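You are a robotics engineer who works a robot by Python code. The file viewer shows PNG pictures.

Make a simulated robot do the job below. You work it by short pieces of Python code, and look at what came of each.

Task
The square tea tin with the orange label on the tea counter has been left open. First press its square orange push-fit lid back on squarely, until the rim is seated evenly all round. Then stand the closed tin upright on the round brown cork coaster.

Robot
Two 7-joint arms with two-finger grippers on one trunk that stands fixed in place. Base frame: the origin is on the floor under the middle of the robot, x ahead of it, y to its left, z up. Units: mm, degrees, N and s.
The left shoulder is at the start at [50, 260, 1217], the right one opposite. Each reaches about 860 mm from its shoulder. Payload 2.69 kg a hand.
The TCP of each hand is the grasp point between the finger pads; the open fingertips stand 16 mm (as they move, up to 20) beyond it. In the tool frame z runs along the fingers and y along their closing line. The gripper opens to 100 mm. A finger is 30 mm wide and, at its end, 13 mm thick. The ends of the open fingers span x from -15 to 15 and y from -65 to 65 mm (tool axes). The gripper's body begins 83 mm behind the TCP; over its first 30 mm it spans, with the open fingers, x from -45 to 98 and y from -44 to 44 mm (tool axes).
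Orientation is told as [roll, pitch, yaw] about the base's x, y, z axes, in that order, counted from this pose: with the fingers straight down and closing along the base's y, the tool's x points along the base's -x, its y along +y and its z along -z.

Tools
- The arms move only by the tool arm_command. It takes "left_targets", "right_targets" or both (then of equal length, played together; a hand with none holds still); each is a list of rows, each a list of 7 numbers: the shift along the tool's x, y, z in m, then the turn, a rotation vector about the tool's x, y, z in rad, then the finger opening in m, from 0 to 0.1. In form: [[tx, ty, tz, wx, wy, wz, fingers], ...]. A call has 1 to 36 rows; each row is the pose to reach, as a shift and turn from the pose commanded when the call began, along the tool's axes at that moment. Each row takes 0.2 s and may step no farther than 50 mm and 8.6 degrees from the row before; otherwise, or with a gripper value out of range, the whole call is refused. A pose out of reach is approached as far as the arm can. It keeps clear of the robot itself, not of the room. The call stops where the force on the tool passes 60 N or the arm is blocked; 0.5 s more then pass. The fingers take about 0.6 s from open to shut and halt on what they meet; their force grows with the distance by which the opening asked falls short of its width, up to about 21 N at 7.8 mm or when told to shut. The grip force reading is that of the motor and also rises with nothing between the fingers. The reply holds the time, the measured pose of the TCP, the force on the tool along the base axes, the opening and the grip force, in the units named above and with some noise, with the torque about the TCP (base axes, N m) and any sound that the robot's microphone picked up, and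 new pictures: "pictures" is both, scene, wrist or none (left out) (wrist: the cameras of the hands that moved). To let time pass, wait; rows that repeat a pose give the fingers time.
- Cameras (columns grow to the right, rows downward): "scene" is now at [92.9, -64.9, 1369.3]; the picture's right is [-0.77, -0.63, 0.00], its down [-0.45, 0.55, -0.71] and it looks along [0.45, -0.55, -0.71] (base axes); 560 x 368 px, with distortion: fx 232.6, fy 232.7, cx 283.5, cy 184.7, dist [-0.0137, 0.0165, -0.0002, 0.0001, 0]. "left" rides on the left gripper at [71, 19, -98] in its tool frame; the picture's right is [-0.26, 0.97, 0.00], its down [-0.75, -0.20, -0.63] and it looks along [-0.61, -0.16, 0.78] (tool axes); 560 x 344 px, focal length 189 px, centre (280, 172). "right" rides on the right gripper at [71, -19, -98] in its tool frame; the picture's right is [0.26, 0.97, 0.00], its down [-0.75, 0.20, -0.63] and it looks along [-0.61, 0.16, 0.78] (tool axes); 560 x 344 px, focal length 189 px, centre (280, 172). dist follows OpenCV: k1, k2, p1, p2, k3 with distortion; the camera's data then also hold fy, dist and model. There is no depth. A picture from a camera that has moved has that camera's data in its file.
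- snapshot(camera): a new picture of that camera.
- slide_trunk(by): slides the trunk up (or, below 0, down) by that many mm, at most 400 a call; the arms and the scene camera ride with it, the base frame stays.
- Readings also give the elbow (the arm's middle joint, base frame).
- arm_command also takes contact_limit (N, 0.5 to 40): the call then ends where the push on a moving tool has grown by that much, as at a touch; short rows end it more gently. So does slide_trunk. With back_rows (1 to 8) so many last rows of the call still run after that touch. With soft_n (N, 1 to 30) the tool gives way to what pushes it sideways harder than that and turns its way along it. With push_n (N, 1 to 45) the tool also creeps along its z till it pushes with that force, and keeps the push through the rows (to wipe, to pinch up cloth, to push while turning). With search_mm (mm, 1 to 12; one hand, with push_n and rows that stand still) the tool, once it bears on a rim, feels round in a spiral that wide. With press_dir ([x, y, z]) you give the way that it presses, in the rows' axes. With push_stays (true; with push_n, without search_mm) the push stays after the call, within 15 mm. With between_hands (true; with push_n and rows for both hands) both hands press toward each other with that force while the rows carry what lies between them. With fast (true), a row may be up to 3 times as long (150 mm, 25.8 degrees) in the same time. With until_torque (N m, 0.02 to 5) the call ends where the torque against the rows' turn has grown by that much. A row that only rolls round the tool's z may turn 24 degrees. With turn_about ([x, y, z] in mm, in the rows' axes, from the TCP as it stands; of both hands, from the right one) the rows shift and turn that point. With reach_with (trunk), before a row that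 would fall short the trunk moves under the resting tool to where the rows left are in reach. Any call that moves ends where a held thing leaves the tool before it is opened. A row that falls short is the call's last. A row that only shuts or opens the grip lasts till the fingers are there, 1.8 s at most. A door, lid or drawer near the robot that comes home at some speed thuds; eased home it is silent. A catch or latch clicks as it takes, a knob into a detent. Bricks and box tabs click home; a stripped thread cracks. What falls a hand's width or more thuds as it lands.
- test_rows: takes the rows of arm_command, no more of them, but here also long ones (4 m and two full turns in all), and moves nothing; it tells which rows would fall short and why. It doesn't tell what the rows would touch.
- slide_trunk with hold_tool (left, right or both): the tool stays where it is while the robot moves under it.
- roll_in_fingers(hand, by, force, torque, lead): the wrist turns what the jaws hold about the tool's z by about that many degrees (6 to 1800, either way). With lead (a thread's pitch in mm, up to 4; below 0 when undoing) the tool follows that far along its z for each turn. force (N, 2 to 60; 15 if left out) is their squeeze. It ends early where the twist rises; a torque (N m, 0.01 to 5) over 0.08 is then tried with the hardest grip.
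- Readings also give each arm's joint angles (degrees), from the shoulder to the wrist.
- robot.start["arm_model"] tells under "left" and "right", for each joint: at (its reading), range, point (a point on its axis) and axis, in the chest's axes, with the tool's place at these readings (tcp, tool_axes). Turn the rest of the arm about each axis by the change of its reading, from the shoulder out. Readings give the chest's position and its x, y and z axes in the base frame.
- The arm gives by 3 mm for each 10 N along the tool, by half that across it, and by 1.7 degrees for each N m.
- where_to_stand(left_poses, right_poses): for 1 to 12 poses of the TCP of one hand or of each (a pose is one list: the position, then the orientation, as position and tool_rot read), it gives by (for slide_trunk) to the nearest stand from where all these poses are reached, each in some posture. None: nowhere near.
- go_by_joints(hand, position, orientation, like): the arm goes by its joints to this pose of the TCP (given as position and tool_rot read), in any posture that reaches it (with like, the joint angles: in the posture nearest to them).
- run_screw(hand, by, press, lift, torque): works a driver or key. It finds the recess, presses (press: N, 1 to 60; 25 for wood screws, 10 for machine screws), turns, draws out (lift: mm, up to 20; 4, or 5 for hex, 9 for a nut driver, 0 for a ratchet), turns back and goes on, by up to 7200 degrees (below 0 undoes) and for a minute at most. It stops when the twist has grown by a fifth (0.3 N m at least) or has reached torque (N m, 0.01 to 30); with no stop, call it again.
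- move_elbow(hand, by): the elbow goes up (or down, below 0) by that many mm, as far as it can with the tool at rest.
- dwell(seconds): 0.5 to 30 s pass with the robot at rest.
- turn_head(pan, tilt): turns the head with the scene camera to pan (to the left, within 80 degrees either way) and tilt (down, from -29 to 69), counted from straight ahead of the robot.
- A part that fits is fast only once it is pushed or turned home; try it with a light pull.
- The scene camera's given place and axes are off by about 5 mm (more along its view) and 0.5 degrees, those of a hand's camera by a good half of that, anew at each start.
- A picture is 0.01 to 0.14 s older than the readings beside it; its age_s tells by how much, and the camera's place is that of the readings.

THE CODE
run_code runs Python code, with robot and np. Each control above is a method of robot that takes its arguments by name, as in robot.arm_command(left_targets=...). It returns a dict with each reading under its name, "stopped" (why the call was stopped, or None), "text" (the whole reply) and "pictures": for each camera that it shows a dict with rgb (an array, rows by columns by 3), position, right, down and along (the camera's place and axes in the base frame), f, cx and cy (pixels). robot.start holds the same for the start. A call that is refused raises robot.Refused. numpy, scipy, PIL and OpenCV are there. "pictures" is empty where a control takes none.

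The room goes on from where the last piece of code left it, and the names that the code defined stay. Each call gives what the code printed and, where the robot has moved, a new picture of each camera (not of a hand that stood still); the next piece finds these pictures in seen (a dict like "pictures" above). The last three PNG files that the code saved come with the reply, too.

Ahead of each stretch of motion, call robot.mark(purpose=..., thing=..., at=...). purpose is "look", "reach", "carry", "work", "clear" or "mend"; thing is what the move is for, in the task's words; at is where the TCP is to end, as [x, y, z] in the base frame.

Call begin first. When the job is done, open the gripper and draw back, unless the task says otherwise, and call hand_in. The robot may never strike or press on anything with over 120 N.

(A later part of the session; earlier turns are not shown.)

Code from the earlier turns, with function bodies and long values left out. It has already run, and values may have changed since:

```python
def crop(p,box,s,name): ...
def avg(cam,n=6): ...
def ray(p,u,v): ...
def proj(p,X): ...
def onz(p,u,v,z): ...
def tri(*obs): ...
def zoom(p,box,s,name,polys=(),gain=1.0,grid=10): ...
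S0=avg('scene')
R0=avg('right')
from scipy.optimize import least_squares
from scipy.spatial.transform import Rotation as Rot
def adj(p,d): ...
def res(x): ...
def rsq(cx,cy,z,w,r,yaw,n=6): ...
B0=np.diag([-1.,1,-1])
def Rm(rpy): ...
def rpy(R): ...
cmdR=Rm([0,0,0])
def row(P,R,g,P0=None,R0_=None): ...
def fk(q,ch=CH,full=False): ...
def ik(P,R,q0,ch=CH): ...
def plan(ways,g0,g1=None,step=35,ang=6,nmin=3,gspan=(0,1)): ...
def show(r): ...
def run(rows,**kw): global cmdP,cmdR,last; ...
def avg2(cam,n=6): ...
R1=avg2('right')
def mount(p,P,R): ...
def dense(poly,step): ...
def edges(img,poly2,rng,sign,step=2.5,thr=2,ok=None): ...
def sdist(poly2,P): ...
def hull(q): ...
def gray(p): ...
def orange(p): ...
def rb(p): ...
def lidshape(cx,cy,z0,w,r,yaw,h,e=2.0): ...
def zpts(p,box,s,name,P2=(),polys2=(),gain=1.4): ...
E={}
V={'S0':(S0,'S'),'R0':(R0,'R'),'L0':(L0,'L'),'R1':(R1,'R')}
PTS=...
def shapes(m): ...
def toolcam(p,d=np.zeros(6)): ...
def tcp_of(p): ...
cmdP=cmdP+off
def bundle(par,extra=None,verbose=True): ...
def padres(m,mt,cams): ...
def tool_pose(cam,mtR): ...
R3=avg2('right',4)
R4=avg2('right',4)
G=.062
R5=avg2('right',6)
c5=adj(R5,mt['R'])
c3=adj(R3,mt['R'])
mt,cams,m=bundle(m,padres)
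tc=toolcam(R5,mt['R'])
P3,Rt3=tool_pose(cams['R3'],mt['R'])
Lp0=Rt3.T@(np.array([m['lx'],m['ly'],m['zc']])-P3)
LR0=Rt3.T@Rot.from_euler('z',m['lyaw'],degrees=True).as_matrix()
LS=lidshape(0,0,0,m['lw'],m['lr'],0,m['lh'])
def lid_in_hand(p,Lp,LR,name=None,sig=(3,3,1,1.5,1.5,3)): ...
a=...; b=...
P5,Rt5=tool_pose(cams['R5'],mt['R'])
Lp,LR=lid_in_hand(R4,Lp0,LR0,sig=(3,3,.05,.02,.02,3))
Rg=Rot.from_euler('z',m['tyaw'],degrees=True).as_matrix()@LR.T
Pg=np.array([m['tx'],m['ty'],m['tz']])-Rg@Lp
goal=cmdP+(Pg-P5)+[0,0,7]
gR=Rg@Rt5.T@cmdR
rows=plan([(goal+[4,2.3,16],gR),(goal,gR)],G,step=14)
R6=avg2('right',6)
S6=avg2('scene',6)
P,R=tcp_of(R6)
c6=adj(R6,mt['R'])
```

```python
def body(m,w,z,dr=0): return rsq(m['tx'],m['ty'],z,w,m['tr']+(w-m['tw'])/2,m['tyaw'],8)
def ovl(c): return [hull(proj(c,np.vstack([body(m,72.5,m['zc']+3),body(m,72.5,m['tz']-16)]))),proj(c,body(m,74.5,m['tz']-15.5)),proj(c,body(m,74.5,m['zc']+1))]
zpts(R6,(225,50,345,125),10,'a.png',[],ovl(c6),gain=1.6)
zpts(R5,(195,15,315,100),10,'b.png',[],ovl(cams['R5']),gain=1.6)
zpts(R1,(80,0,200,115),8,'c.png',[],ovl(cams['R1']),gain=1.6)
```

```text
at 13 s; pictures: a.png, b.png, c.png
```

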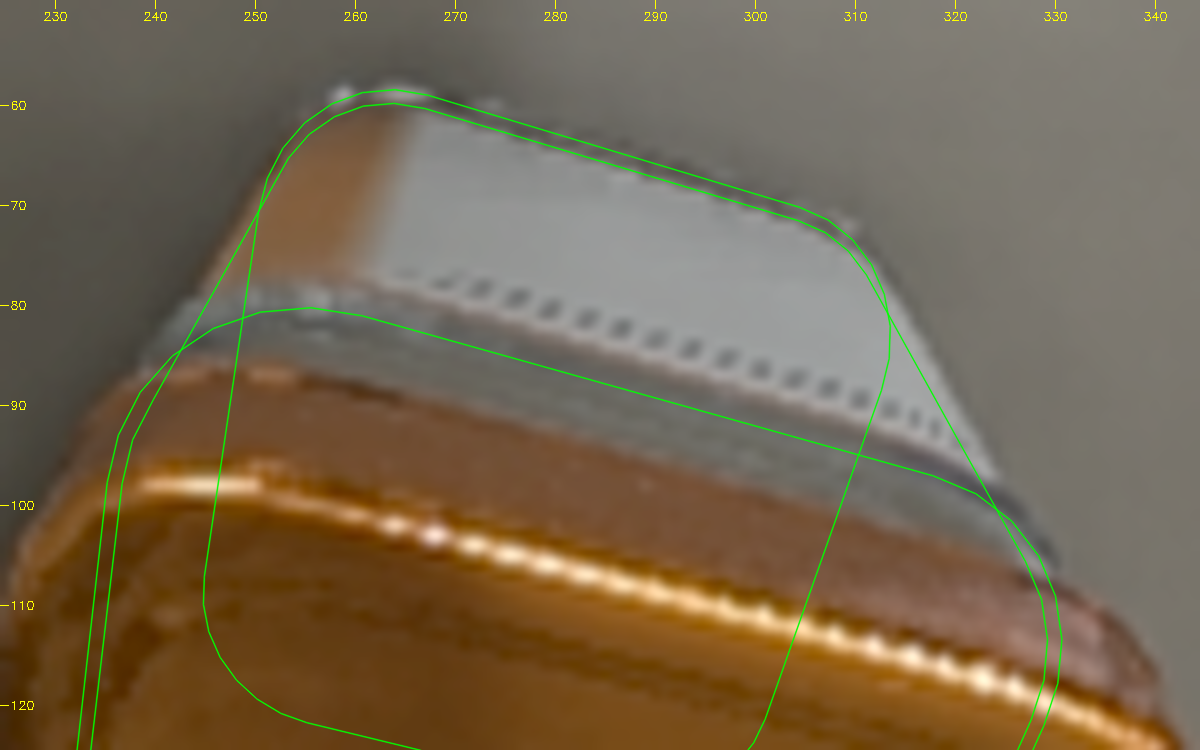

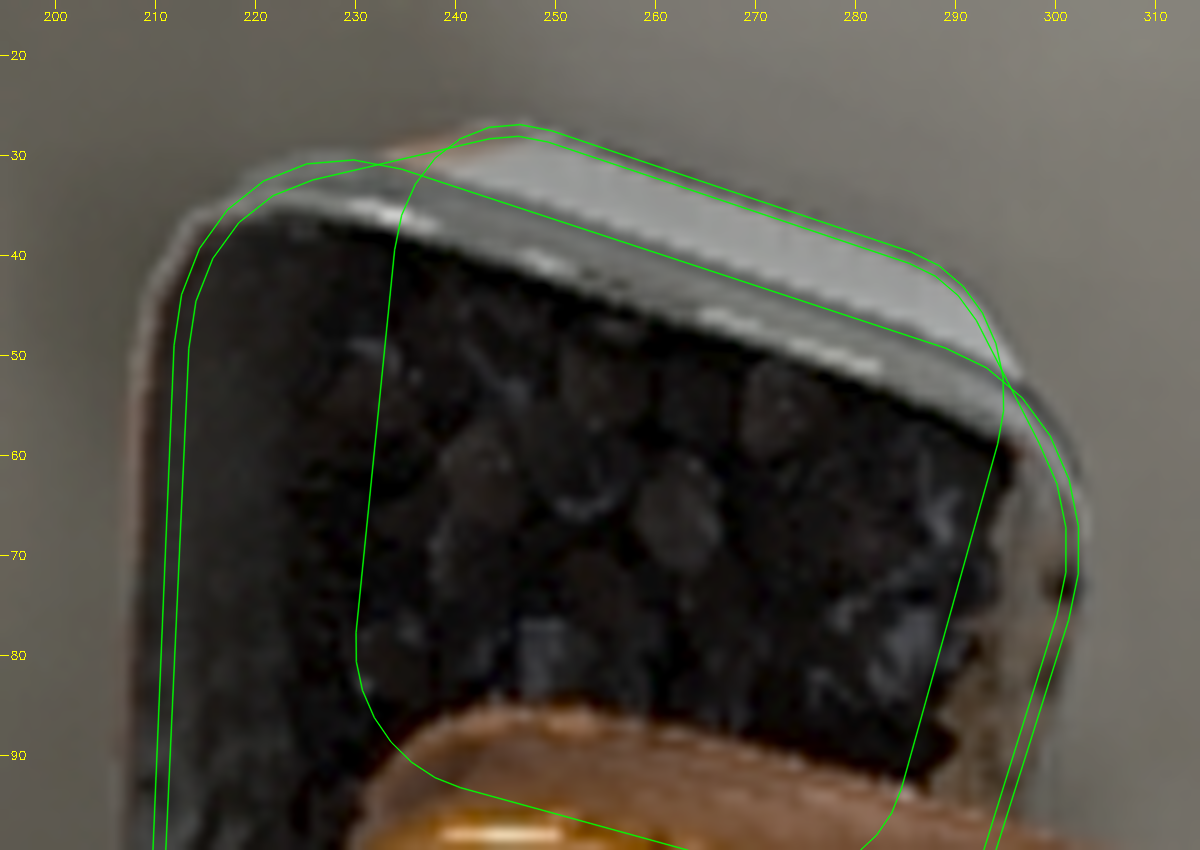

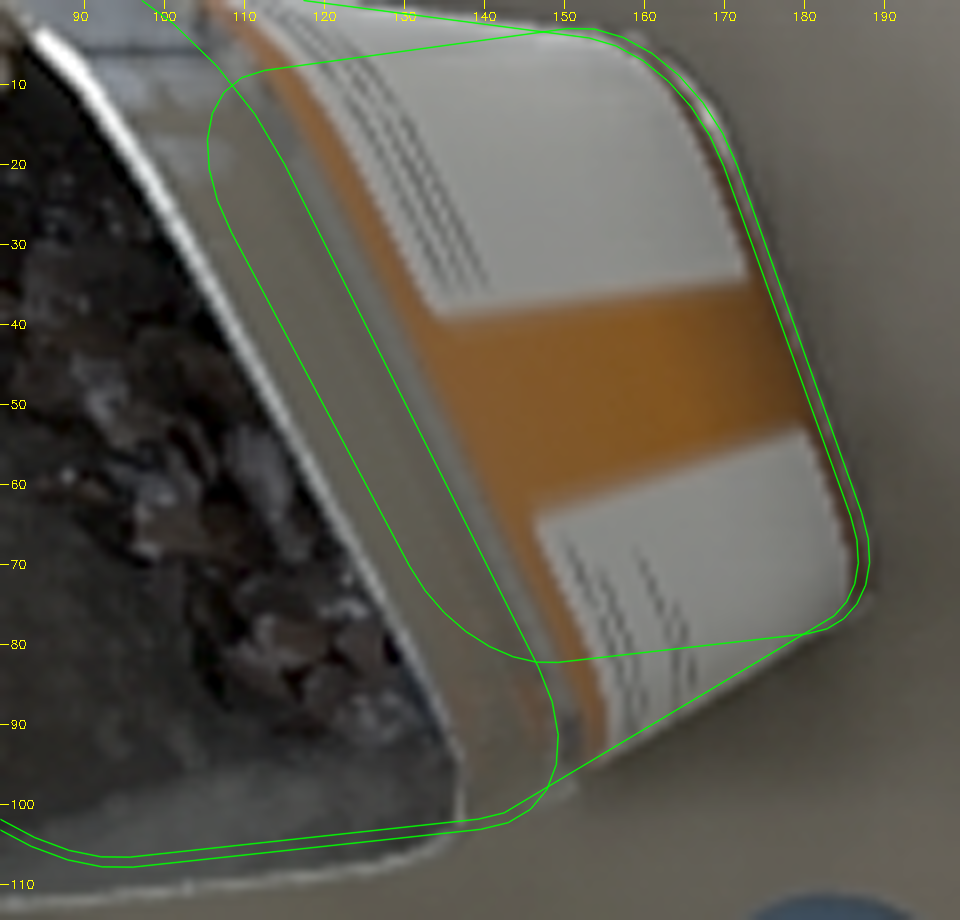

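```python
robot.mark(purpose='work',thing='square orange lid',at=[366,-585,989])
P6c=cmdP.copy()
rows=[row(P6c+[0.6*min(1,k/2),-0.2*min(1,k/2),-dz],cmdR,G) for k,dz in enumerate((2.5,5,7.5,10,12.5,15,17.5,20,22,24),1)]
r=run(rows,contact_limit=7)
R7=avg2('right',6); S7=avg2('scene',6); P,R=tcp_of(R7); print(P.round(1),rpy(R).round(2))
zoom(R7,(205,55,355,215),7,'a.png',gain=1.6)
zoom(S7,(285,105,355,185),12,'c.png',gain=1.6)
```

```text
{'stopped': "stopped in row 10 (right hand): the force on the tool changed by as much as was asked; the commanded pose now lies on the row's line, as far along as the tool got", 'time_s': 15.3, 'right_position': [365.1, -588.1, 989.0], 'right_tool_rot': [-0.1, 0.0, -24.3], 'right_contact_force': [-0.6, 0.6, 0.6], 'right_wrist_torque': [0.0, -0.02, 0.02], 'right_gripper_width': 81.4, 'right_finger_force': 20.4, 'right_joint angles': [11.0, 101.8, -25.8, 98.2, -80.3, 74.2, -152.4], 'right_elbow': [57.2, -583.9, 1279.7], "right joints allow a turn about the tool's z of": [360.0, -20.0], 'chest position': [0.5, 0.4, 1218.7]}
["stopped in row 10 (right hand): the force on the tool changed by as much as was asked; the commanded pose now lies on the row's line, as far along as the tool got"]
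cmd [ 365.1 -588.1  989. ] [ -0.1   0.  -24.3]
[ 366.2 -586.2  989.5] [ -0.18   0.03 -24.34]
at 15 s; pictures: scene, right, a.png, c.png
```

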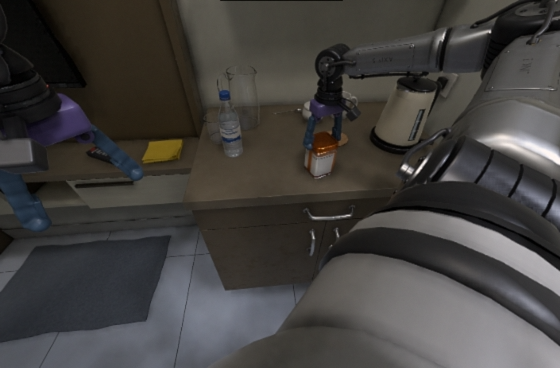

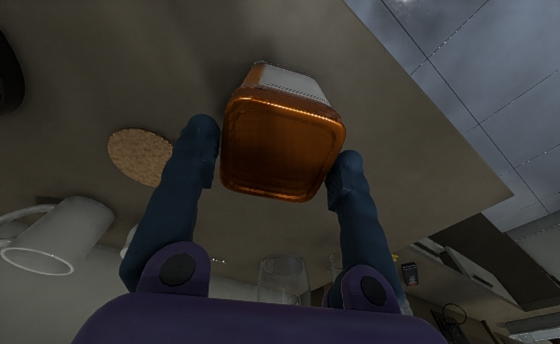

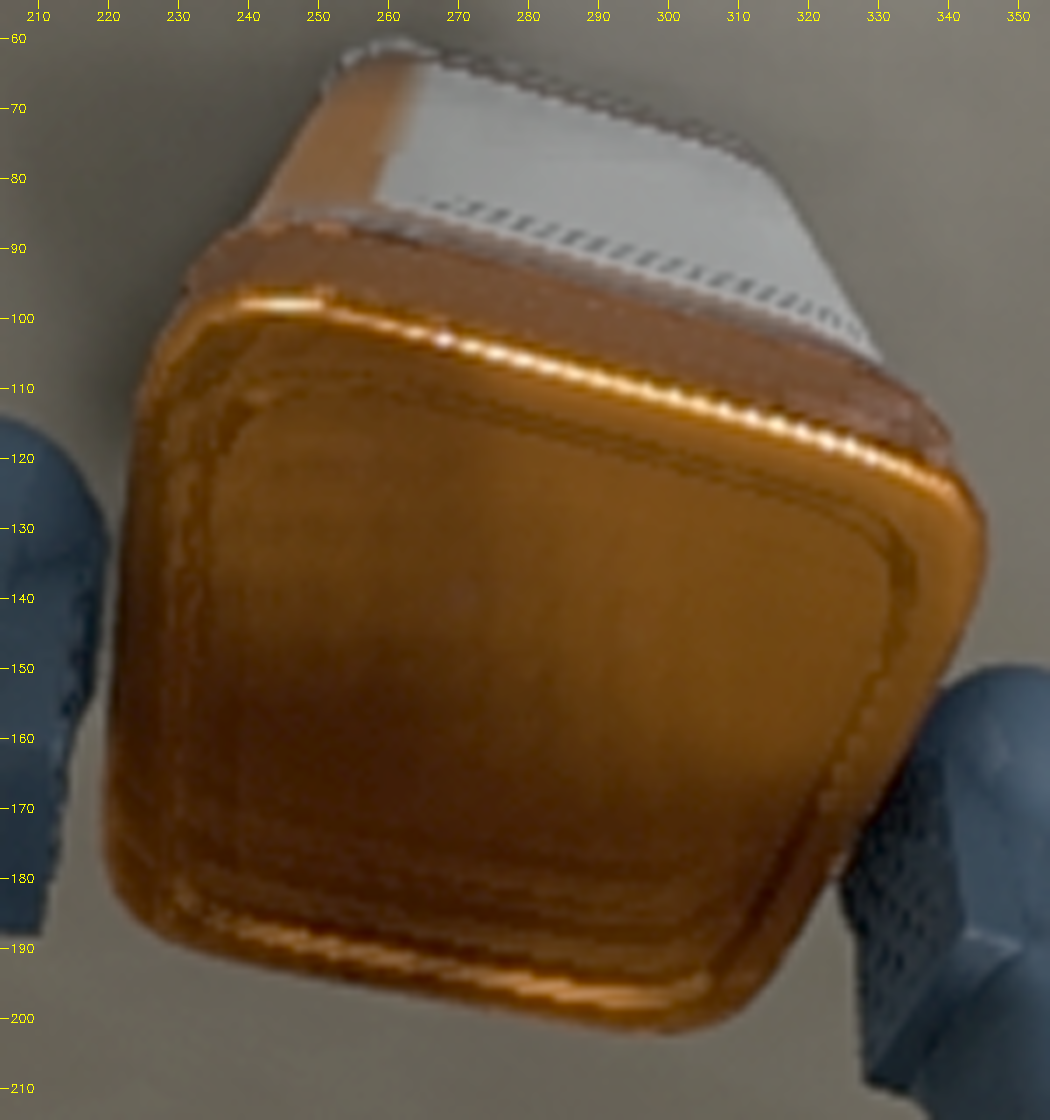

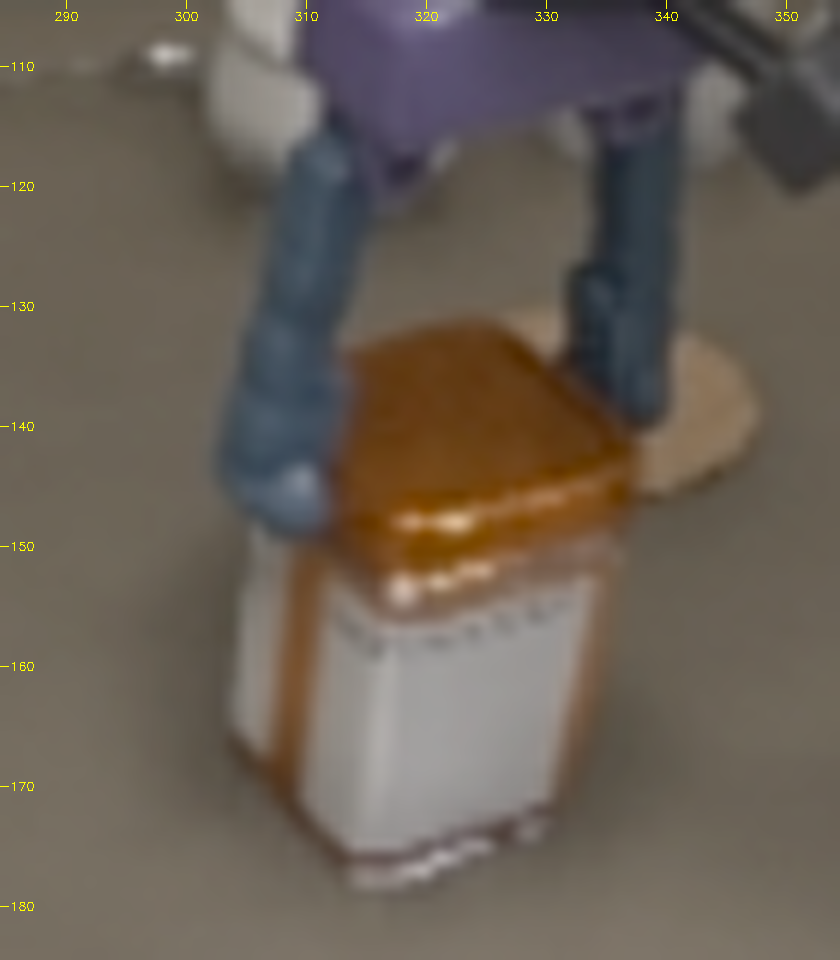

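```python
r=run([[0,0,0,0,0,0,G]]*6,push_n=28)
print(r['text'])
R8=avg2('right',6); S8=avg2('scene',6); P,R=tcp_of(R8); print(P.round(1),rpy(R).round(2))
zoom(R8,(205,55,355,215),7,'a.png',gain=1.6)
zoom(S8,(285,105,355,185),12,'c.png',gain=1.6)
```

```text
{'stopped': None, 'time_s': 16.8, 'right_position': [365.2, -588.4, 987.0], 'right_tool_rot': [-0.4, -0.6, -24.5], 'right_contact_force': [-4.6, -0.7, 26.0], 'right_mean force': [-3.41, -0.1, 19.18], 'right_wrist_torque': [-0.01, 0.09, -0.02], 'right_gripper_width': 81.4, 'right_finger_force': 21.4, 'right_joint angles': [10.5, 101.1, -25.7, 98.0, -81.4, 73.6, -152.2], 'right_elbow': [58.6, -586.1, 1275.8], "right joints allow a turn about the tool's z of": [360.0, -20.0], 'chest position': [-1.7, 1.8, 1218.9]}
['heard: snap']
cmd [ 365.2 -588.4  987. ] [ -0.4  -0.6 -24.5]
time_s: 16.8
left_position: [437.9, -65.7, 1135.5]
left_tool_rot: [-0.2, -0.1, 0.0]
left_contact_force: [0.2, -0.7, 0.3]
left_mean force: [-0.01, 0.15, 0.15]
left_wrist_torque: [0.02, 0.03, 0.01]
left_gripper_width: 99.9
left_finger_force: 0.0
left_joint angles: [99.7, 0.0, -80.7, 80.1, -81.8, 100.7, -98.3]
left_elbow: [375.8, 238.9, 1276.3]
right_position: [365.2, -588.4, 987.0]
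right_tool_rot: [-0.4, -0.6, -24.5]
right_contact_force: [-4.6, -0.7, 26.0]
right_mean force: [-3.41, -0.1, 19.18]
right_wrist_torque: [-0.01, 0.09, -0.02]
right_gripper_width: 81.4
right_finger_force: 21.4
right_joint angles: [10.5, 101.1, -25.7, 98.0, -81.4, 73.6, -152.2]
right_elbow: [58.6, -586.1, 1275.8]
right joints allow a turn about the tool's z of: [360.0, -20.0]
trunk travel left (down, up): [-276.0, 47.0]
chest position: [-1.7, 1.8, 1218.9]
chest axes: [[1.0, 0.0, 0.0021], [0.0, 1.0, -0.0026], [-0.0021, 0.0026, 1.0]]
head pan, tilt: [-50.8, 45.1]
heard: snap
[ 365.8 -586.4  987.1] [ -0.54  -0.65 -24.4 ]
at 17 s; pictures: scene, right, a.png, c.png
```

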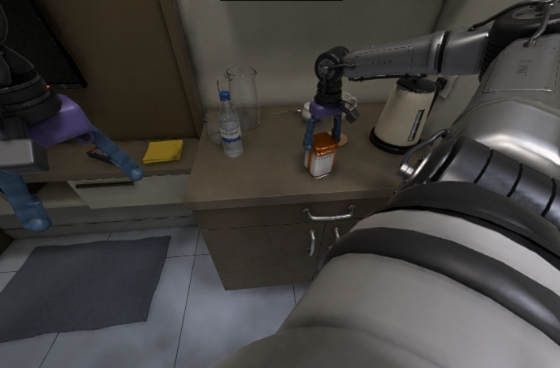

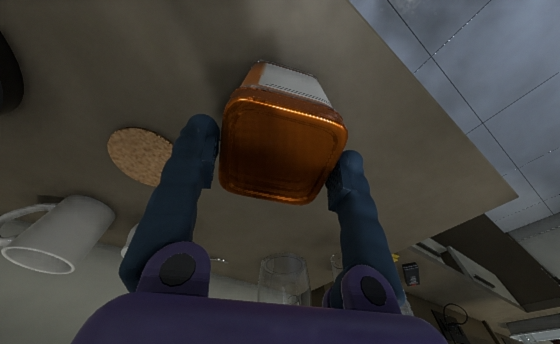

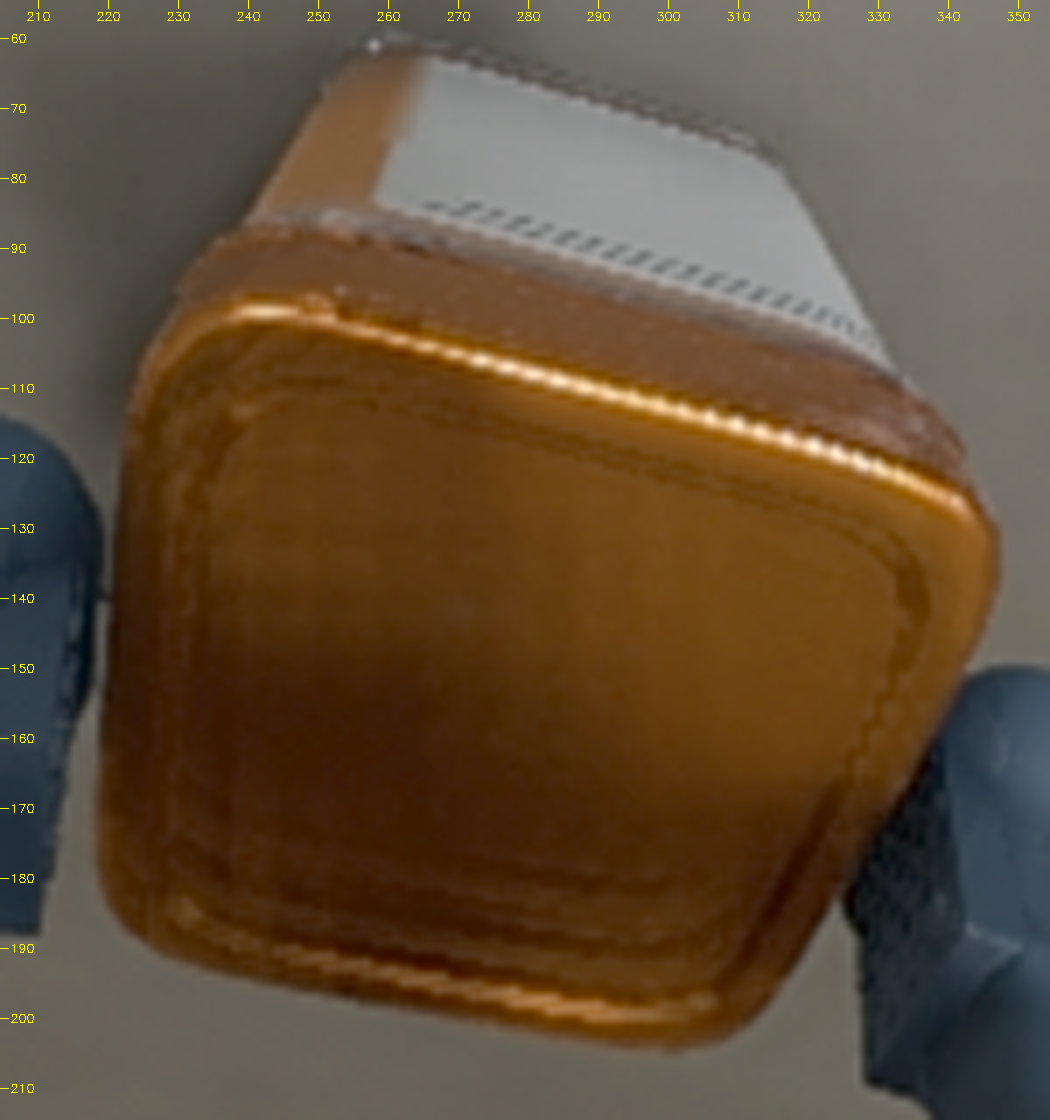

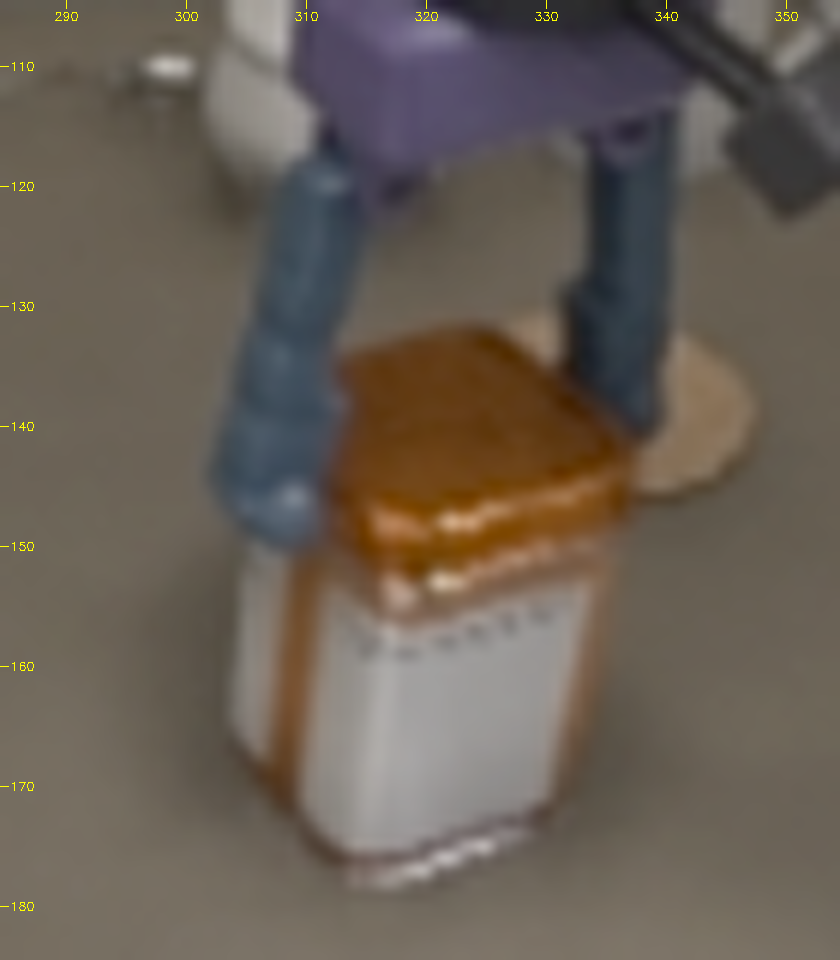

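```python
def onx(p,u,v,x):
    o,d=ray(p,u,v); return o+d*(x-o[0])/d[0]
def prof(s,pl,x): return np.array([[x,s*y,z] for y,z in pl])
T0=toolcam(R0,mt['R']);T5=toolcam(R5,mt['R'])
def gridl(s,x): return [(np.array([[x,s*y,z] for z in(20,-90)]),(0,255,0) if y==40 else (255,255,0)) for y in(30,35,40,45,50)]+[(np.array([[x,s*y,z] for y in(30,50)]),(0,255,255)) for z in(0,-20,-40,-60,-80)]
zoom(T0,(100,100,420,320),4,'a.png',gridl(1,0)+gridl(-1,0),gain=2)
zoom(T5,(100,100,420,320),4,'b.png',gridl(1,0)+gridl(-1,0),gain=2)
zoom(S0,(250,0,340,130),8,'c.png',gain=1.8)
```

```text
at 17 s; pictures: a.png, b.png, c.png
```

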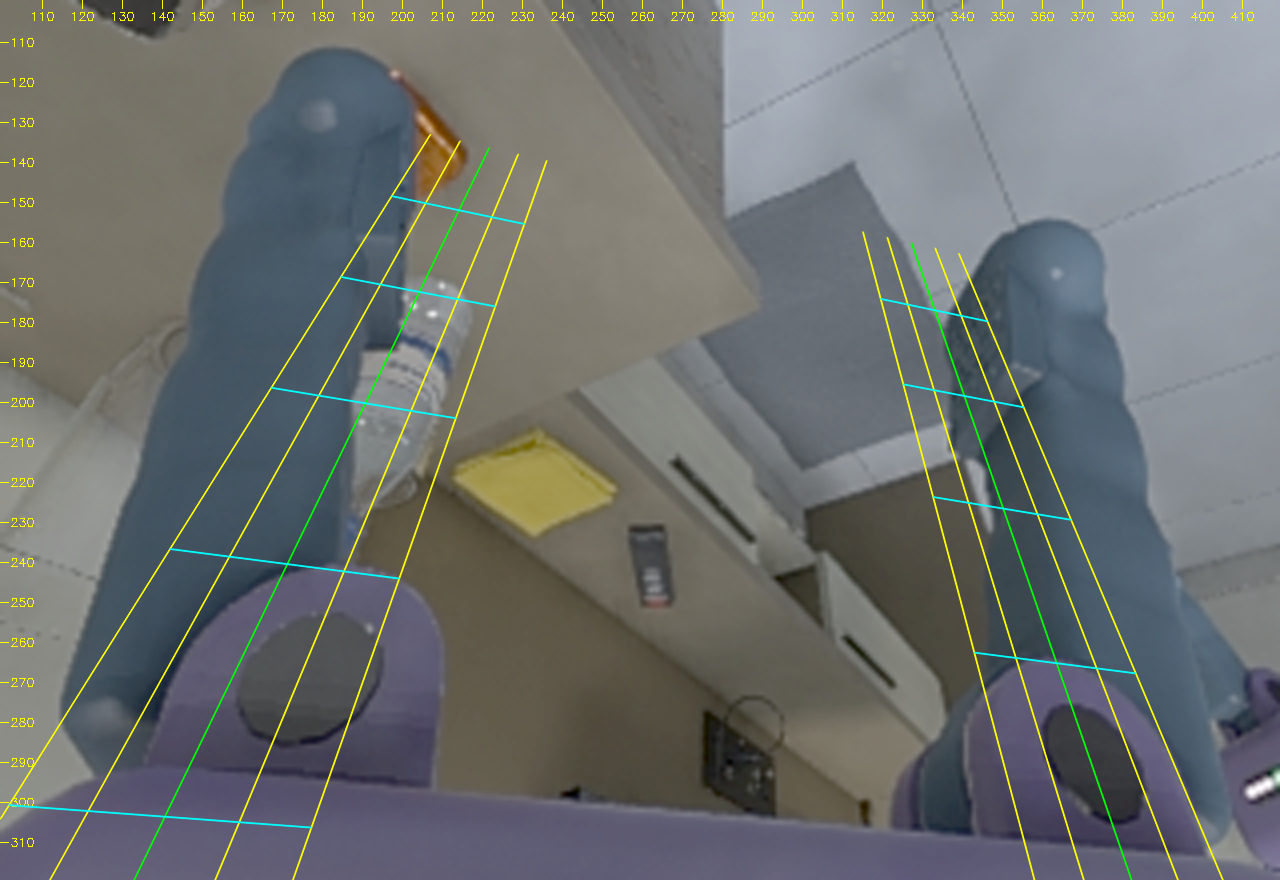

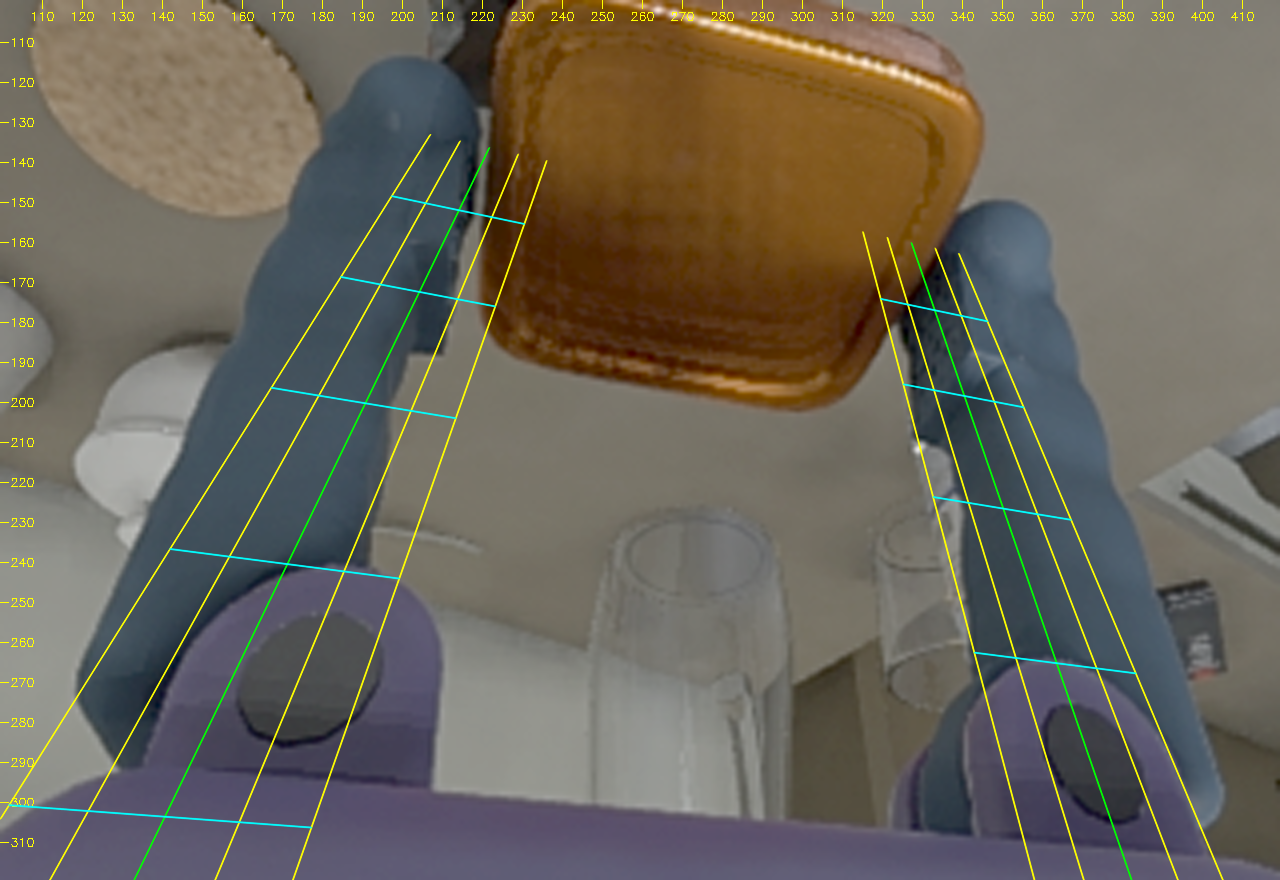

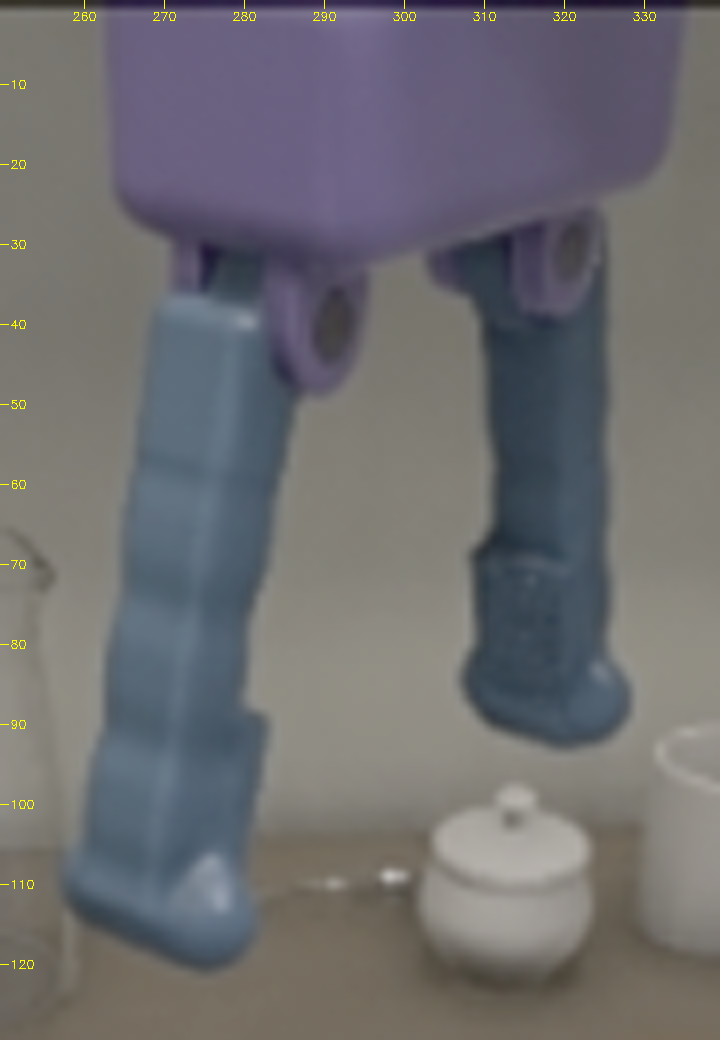

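```python
for nm,T,L in(('open',T0,[(199,187),(190,189),(188.5,205),(187.5,225),(186,240),(337,211.5),(346,218),(347,232),(346.5,255)]),('81',T5,[(210.3,187.5),(201,189),(196,205),(194,225),(191.5,240),(328.5,209.5),(337,216),(340,232),(342.5,255)])):
    print(nm,[onx(T,*uv,-9)[1:].round(1).tolist() for uv in L])
print('pivots',[ (x,onx(T0,176.5,269,x)[1:].round(1),onx(T0,373,290,x)[1:].round(1)) for x in(10,12,14)])
q0=np.array(last['right_joint angles']); ch=np.array([0.5,0.4,1218.7])
for pitch in(-20,-30,-40,-50):
  for yaw2 in(-24,-45,-55):
    q,e1=ik(np.array([366,-585,935.]),Rm([0,pitch,-24.3]),q0,ch); qa=q
    q,e2=ik(np.array([415,-777,965.]),Rm([0,pitch,yaw2]),q,ch)
    q,e3=ik(np.array([415,-777,938.]),Rm([0,pitch,yaw2]),q,ch)
    print(pitch,yaw2,qa.round(),q.round(),round(e1,1),round(e2,1),round(e3,1),fk(q,ch,True)[2][3].round())
```

```text
open [[-41.9, -22.7], [-45.7, -25.3], [-42.7, -35.9], [-39.2, -47.0], [-37.3, -54.1], [41.3, -22.7], [46.3, -26.7], [43.8, -36.9], [39.2, -51.0]]
81 [[-36.1, -21.6], [-40.4, -23.9], [-39.4, -35.1], [-36.6, -46.5], [-35.1, -53.8], [35.7, -22.3], [40.4, -26.3], [39.2, -37.7], [36.8, -51.3]]
pivots [(10, array([-32. , -73.7]), array([ 32.3, -73.8])), (12, array([-31.5, -74.5]), array([ 30.7, -74.6])), (14, array([-31.1, -75.3]), array([ 29.1, -75.4]))]
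-20 -24 [  14.  109.  -47.  111. -100.   38. -135.] [  -3.   91.  -15.   71.  -90.   52. -169.] 0.0 34.2 34.0 [  70. -590. 1219.]
-20 -45 [  14.  109.  -47.  111. -100.   38. -135.] [  28.   85.  -38.   65.  -98.   61. -155.] 0.0 0.0 0.0 [  83. -587. 1191.]
-20 -55 [  14.  109.  -47.  111. -100.   38. -135.] [  31.   84.  -39.   65. -104.   64. -142.] 0.0 0.0 0.0 [  88. -586. 1185.]
-30 -24 [  23.  110.  -59.  117. -122.   31. -117.] [  58.   94.  -80.   75.  -90.   39. -169.] 0.0 22.3 21.9 [  48. -590. 1224.]
-30 -45 [  23.  110.  -59.  117. -122.   31. -117.] [  29.   92.  -51.   74. -101.   44. -143.] 0.0 0.0 0.0 [  63. -590. 1223.]
-30 -55 [  23.  110.  -59.  117. -122.   31. -117.] [  31.   90.  -50.   75. -109.   50. -129.] 0.0 0.0 0.0 [  69. -590. 1213.]
-40 -24 [  37.  109.  -75.  120. -150.   30.  -97.] [  65.   97.  -92.   78.  -90.   25. -169.] 0.0 11.6 11.1 [  32. -590. 1227.]
-40 -45 [  37.  109.  -75.  120. -150.   30.  -97.] [  41.   95.  -68.   82. -117.   33. -125.] 0.0 0.0 0.0 [  48. -590. 1233.]
-40 -55 [  37.  109.  -75.  120. -150.   30.  -97.] [  43.   93.  -67.   82. -125.   42. -112.] 0.0 0.0 0.0 [  57. -590. 1224.]
-50 -24 [  95.  114. -124.  123. -161.   36. -107.] [  69.   99. -100.   80.  -90.   10. -169.] 0.1 2.0 1.4 [  21. -589. 1227.]
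-50 -45 [  95.  114. -124.  123. -161.   36. -107.] [  98.   98. -122.   86. -143.   32. -108.] 0.1 0.0 0.0 [  23. -589. 1204.]
-50 -55 [  95.  114. -124.  123. -161.   36. -107.] [  98.   95. -123.   87. -147.   42.  -96.] 0.1 0.0 0.0 [  41. -590. 1206.]
at 17 s; pictures: none, as the robot has not moved
```

```python
cmdP=np.array([364.9,-587.3,987.0]); cmdR=Rm([-0.2,-0.1,-24.4])
TIN=np.array([m['tx'],m['ty']]); TOP=984.0; TY=m['tyaw']
KO=np.array([m['kx'],m['ky']])
for y2 in(-55,-75):
    print('upright',y2,robot.test_rows(right_targets=[row([366,-585,1010],Rm([0,0,-24.3]),G),row([*KO,1010],Rm([0,0,y2]),G),row([*KO,992],Rm([0,0,y2]),G)])['text'])
def grip_pose(c,uc,wc,th,yaw,top=TOP):
    f=np.array([np.cos(np.radians(yaw)),np.sin(np.radians(yaw)),0]); R=Rm([0,-th,yaw])
    return np.r_[c,top]+uc*f+[0,0,wc]+22*R[:,2],R
for th in(40,45,50,55):
    a=grip_pose(TIN,-17,-48,th,TY); b=grip_pose(KO,-17,-48,th,-50,TOP+25); c=grip_pose(KO,-17,-48,th,-50,TOP+4)
    print(th,a[0].round(),robot.test_rows(right_targets=[row(*a,.1),row(a[0]+[0,0,25],a[1],.1),row(*b,.1),row(*c,.1),row(c[0]-90*c[1][:,2],c[1],.1)])['text'])
print('kettle base',onz(cams['S0'],371,135,880).round(),onz(cams['S0'],395,152,875).round())
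print('mug',onz(cams['S0'],339,118,872).round(),'sugar',onz(cams['S0'],313,122,872).round())
# clearance of the fingers (inner half gap along z) to tin, bead and lid
def halfw(u,w):
    hw=np.where(w>-16,38.5,np.where(w>-21,38.2,37.0)); r=hw-22.0; au=np.abs(u)
    y=np.where(au<=22,hw,22+np.sqrt(np.clip(r*r-(au-22)**2,0,None)))
    return np.where((au<hw)&(w<0),y,0)
def clear(uc,wc,th,opened=True):
    zs=np.array([-25,-36,-49,-54,-64,-66,-74,-83.]); gs=np.array([46,43.2,39.2,37.3,34,26,22,22.]) if opened else np.array([41.2,40,37.1,35.4,33,26,22,22.])
    z,x=np.meshgrid(np.arange(-83,-24,1.),np.arange(-14,14.1,2)); g=np.interp(z,zs[::-1],gs[::-1]); g=np.where((np.abs(x)>10)&(z>-64),99,g)
    t=np.radians(th); u=uc+(z+22)*np.sin(t)-x*np.cos(t); w=wc-(z+22)*np.cos(t)-x*np.sin(t)
    return (g-halfw(u,w)).min()
for th in(45,50,55,60):
    print(th,[(uc,round(clear(uc,-48,th,False),1)) for uc in(-8,-10,-12,-14,-16,-18)])
```

```text
upright -55 every row is in reach
upright -75 every row is in reach
40 [ 364. -584.  919.] every row is in reach
45 [ 365. -585.  920.] every row is in reach
50 [ 366. -585.  922.] every row is in reach
55 [ 367. -586.  923.] every row is in reach
kettle base [ 311. -873.  880.] [ 201. -833.  875.]
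mug [ 476. -922.  872.] sugar [ 543. -822.  872.]
45 [(-8, np.float64(-11.1)), (-10, np.float64(-9.7)), (-12, np.float64(-8.1)), (-14, np.float64(-5.9)), (-16, np.float64(-2.4)), (-18, np.float64(1.3))]
50 [(-8, np.float64(-8.6)), (-10, np.float64(-6.5)), (-12, np.float64(-3.5)), (-14, np.float64(0.5)), (-16, np.float64(1.9)), (-18, np.float64(2.5))]
55 [(-8, np.float64(-4.7)), (-10, np.float64(-0.1)), (-12, np.float64(1.3)), (-14, np.float64(1.8)), (-16, np.float64(2.4)), (-18, np.float64(2.9))]
60 [(-8, np.float64(0.7)), (-10, np.float64(1.3)), (-12, np.float64(1.8)), (-14, np.float64(2.3)), (-16, np.float64(2.8)), (-18, np.float64(3.3))]
at 17 s; pictures: scene
```

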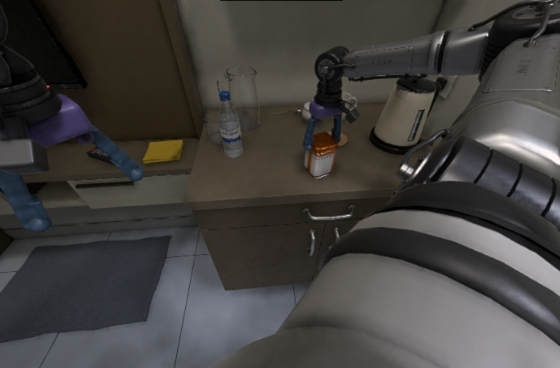

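```python
TH=50; UC=-15.5; WC=-45
gp=grip_pose(TIN,UC,WC,TH,TY); print(gp[0].round(1))
robot.mark(purpose='reach',thing='square tea tin',at=[round(float(v)) for v in gp[0]])
r=run([[0,0,-.001,0,0,0,.088],[0,0,-.002,0,0,0,.1],[0,0,-.002,0,0,0,.1]])
R9=avg2('right',6); S9=avg2('scene',6); P,R=tcp_of(R9); print(P.round(1),rpy(R).round(2))
c9=adj(R9,mt['R'])
zpts(R9,(180,55,380,215),6,'a.png',[],[hull(proj(c9,lidshape(m['tx'],m['ty'],TOP-m['lh'],m['lw'],m['lr'],TY,m['lh'])))],gain=1.6)
zoom(S9,(285,105,355,185),12,'c.png',gain=1.6)
```

```text
[ 367.4 -585.9  924.9]
{'stopped': None, 'time_s': 18.9, 'right_position': [364.4, -588.1, 974.3], 'right_tool_rot': [-0.3, -0.2, -24.4], 'right_contact_force': [-0.3, -0.4, -0.2], 'right_wrist_torque': [0.0, 0.0, -0.01], 'right_gripper_width': 99.9, 'right_finger_force': 0.1, 'right_joint angles': [10.1, 100.6, -26.6, 98.2, -81.9, 72.6, -151.9], 'right_elbow': [58.3, -583.8, 1272.6], "right joints allow a turn about the tool's z of": [360.0, -20.0], 'chest position': [-0.7, -0.5, 1217.6]}
cmd [ 364.9 -587.3  989. ] [ -0.2  -0.1 -24.4]
[ 366.4 -586.1  974.3] [ -0.34  -0.2  -24.45]
at 19 s; pictures: scene, right, a.png, c.png
```

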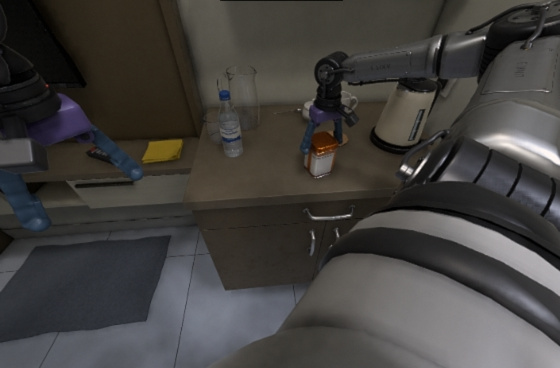

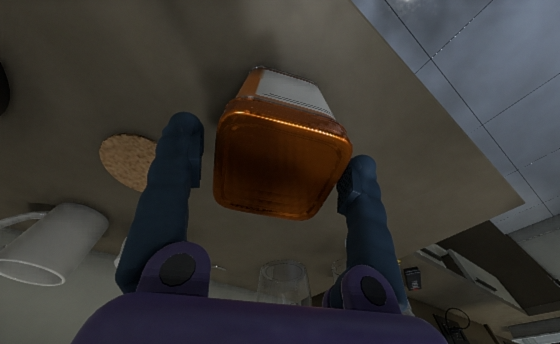

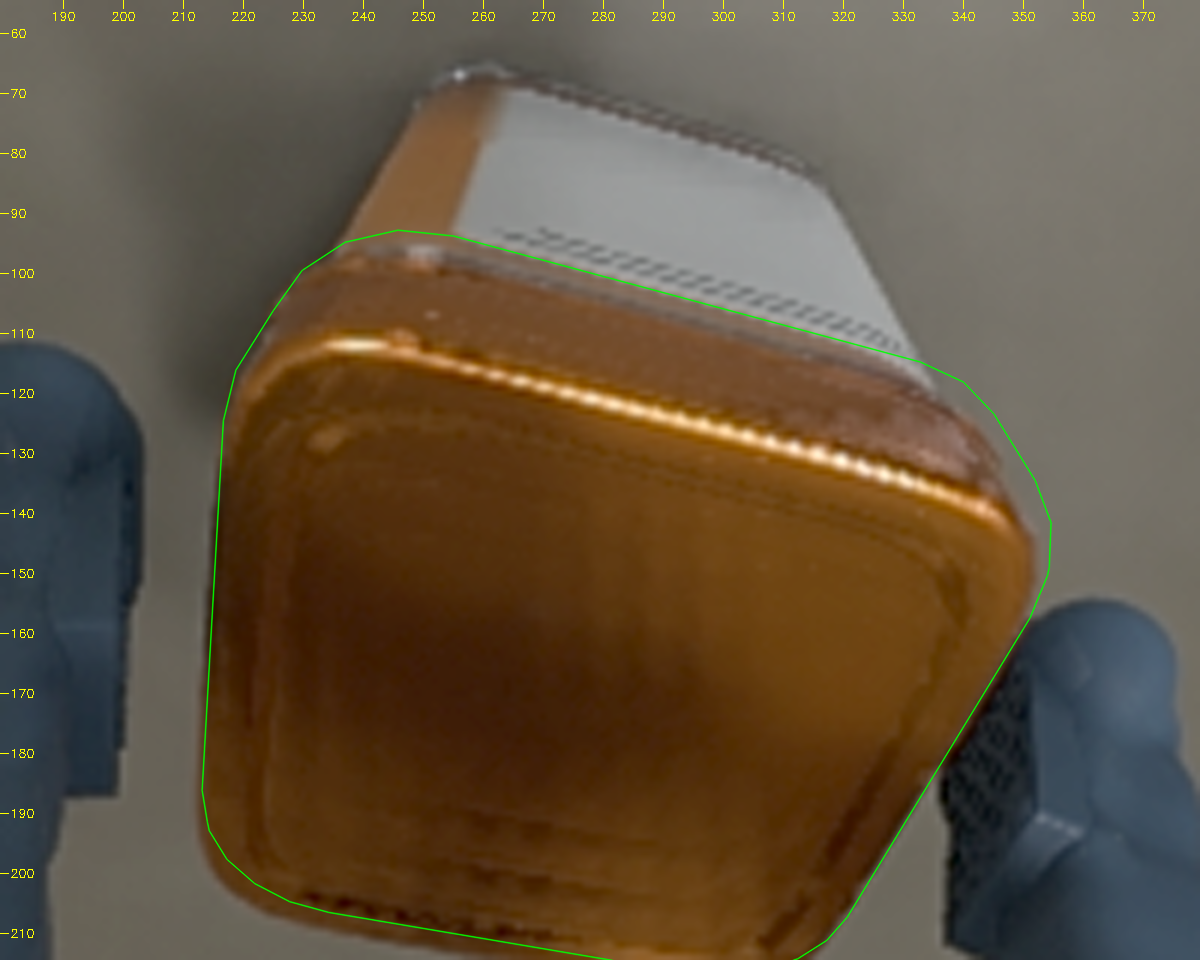

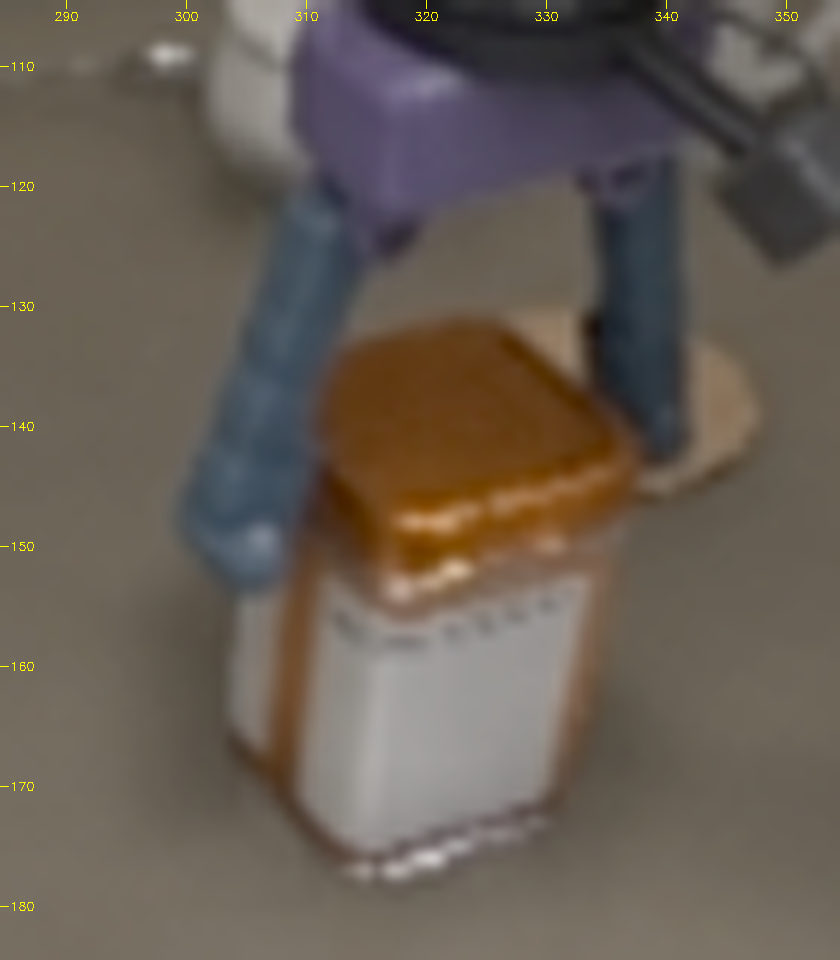

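```python
def fit_lid(c,p,x0,name=None,ok=None,sig=(9,9,1.5,2,2,5)):
    def shp(x): return LS@(Rot.from_euler('xyz',[x[3],x[4],x[5]],degrees=True).as_matrix()).T+x[:3]
    x=np.array(x0,float)
    for it in range(2):
        Q=edges(orange(p),hull(proj(c,shp(x))),3.5 if it==0 else 2,-1,step=2.5,ok=ok)
        s=least_squares(lambda y:np.r_[(sdist(hull(proj(c,shp(y))),Q)-m['lb'])/1.0,(y-x0)/sig],x,loss='soft_l1'); x=s.x
    print('lid',x.round(2),'rms',s.fun[:-6].std().round(2))
    return x,Q,hull(proj(c,shp(x)))
x9,Q,h=fit_lid(c9,R9,np.array([m['tx']+2,m['ty']-1.3,TOP-m['lh'],0,0,TY]),ok=lambda a:not(a[0]>330 and 155<a[1]<190) and not(230<a[0]<258 and a[1]<105))
m2=dict(m); m2.update(tx=x9[0],ty=x9[1],tyaw=x9[5])
def ovl(c,m): return [hull(proj(c,np.vstack([body(m,74,m['zc']+3),body(m,74,m['tz']-16)]))),proj(c,body(m,76,m['zc']+1))]
zpts(R9,(190,55,370,230),6,'a.png',[Q],[h]+ovl(c9,m2),gain=1.6)
zpts(R6,(190,55,370,230),6,'b.png',[],ovl(c6,m),gain=1.6)
print(S0['position'],S9['position'],S9['along'])
```

```text
lid [ 3.6824e+02 -5.8669e+02  9.6878e+02 -5.0000e-02 -1.4100e+00 -2.4540e+01] rms 0.43
[  92.9  -64.9 1369.3] [  92.9  -64.8 1370.2] [ 0.4460298  -0.5464365  -0.70884735]
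at 19 s; pictures: a.png, b.png
```

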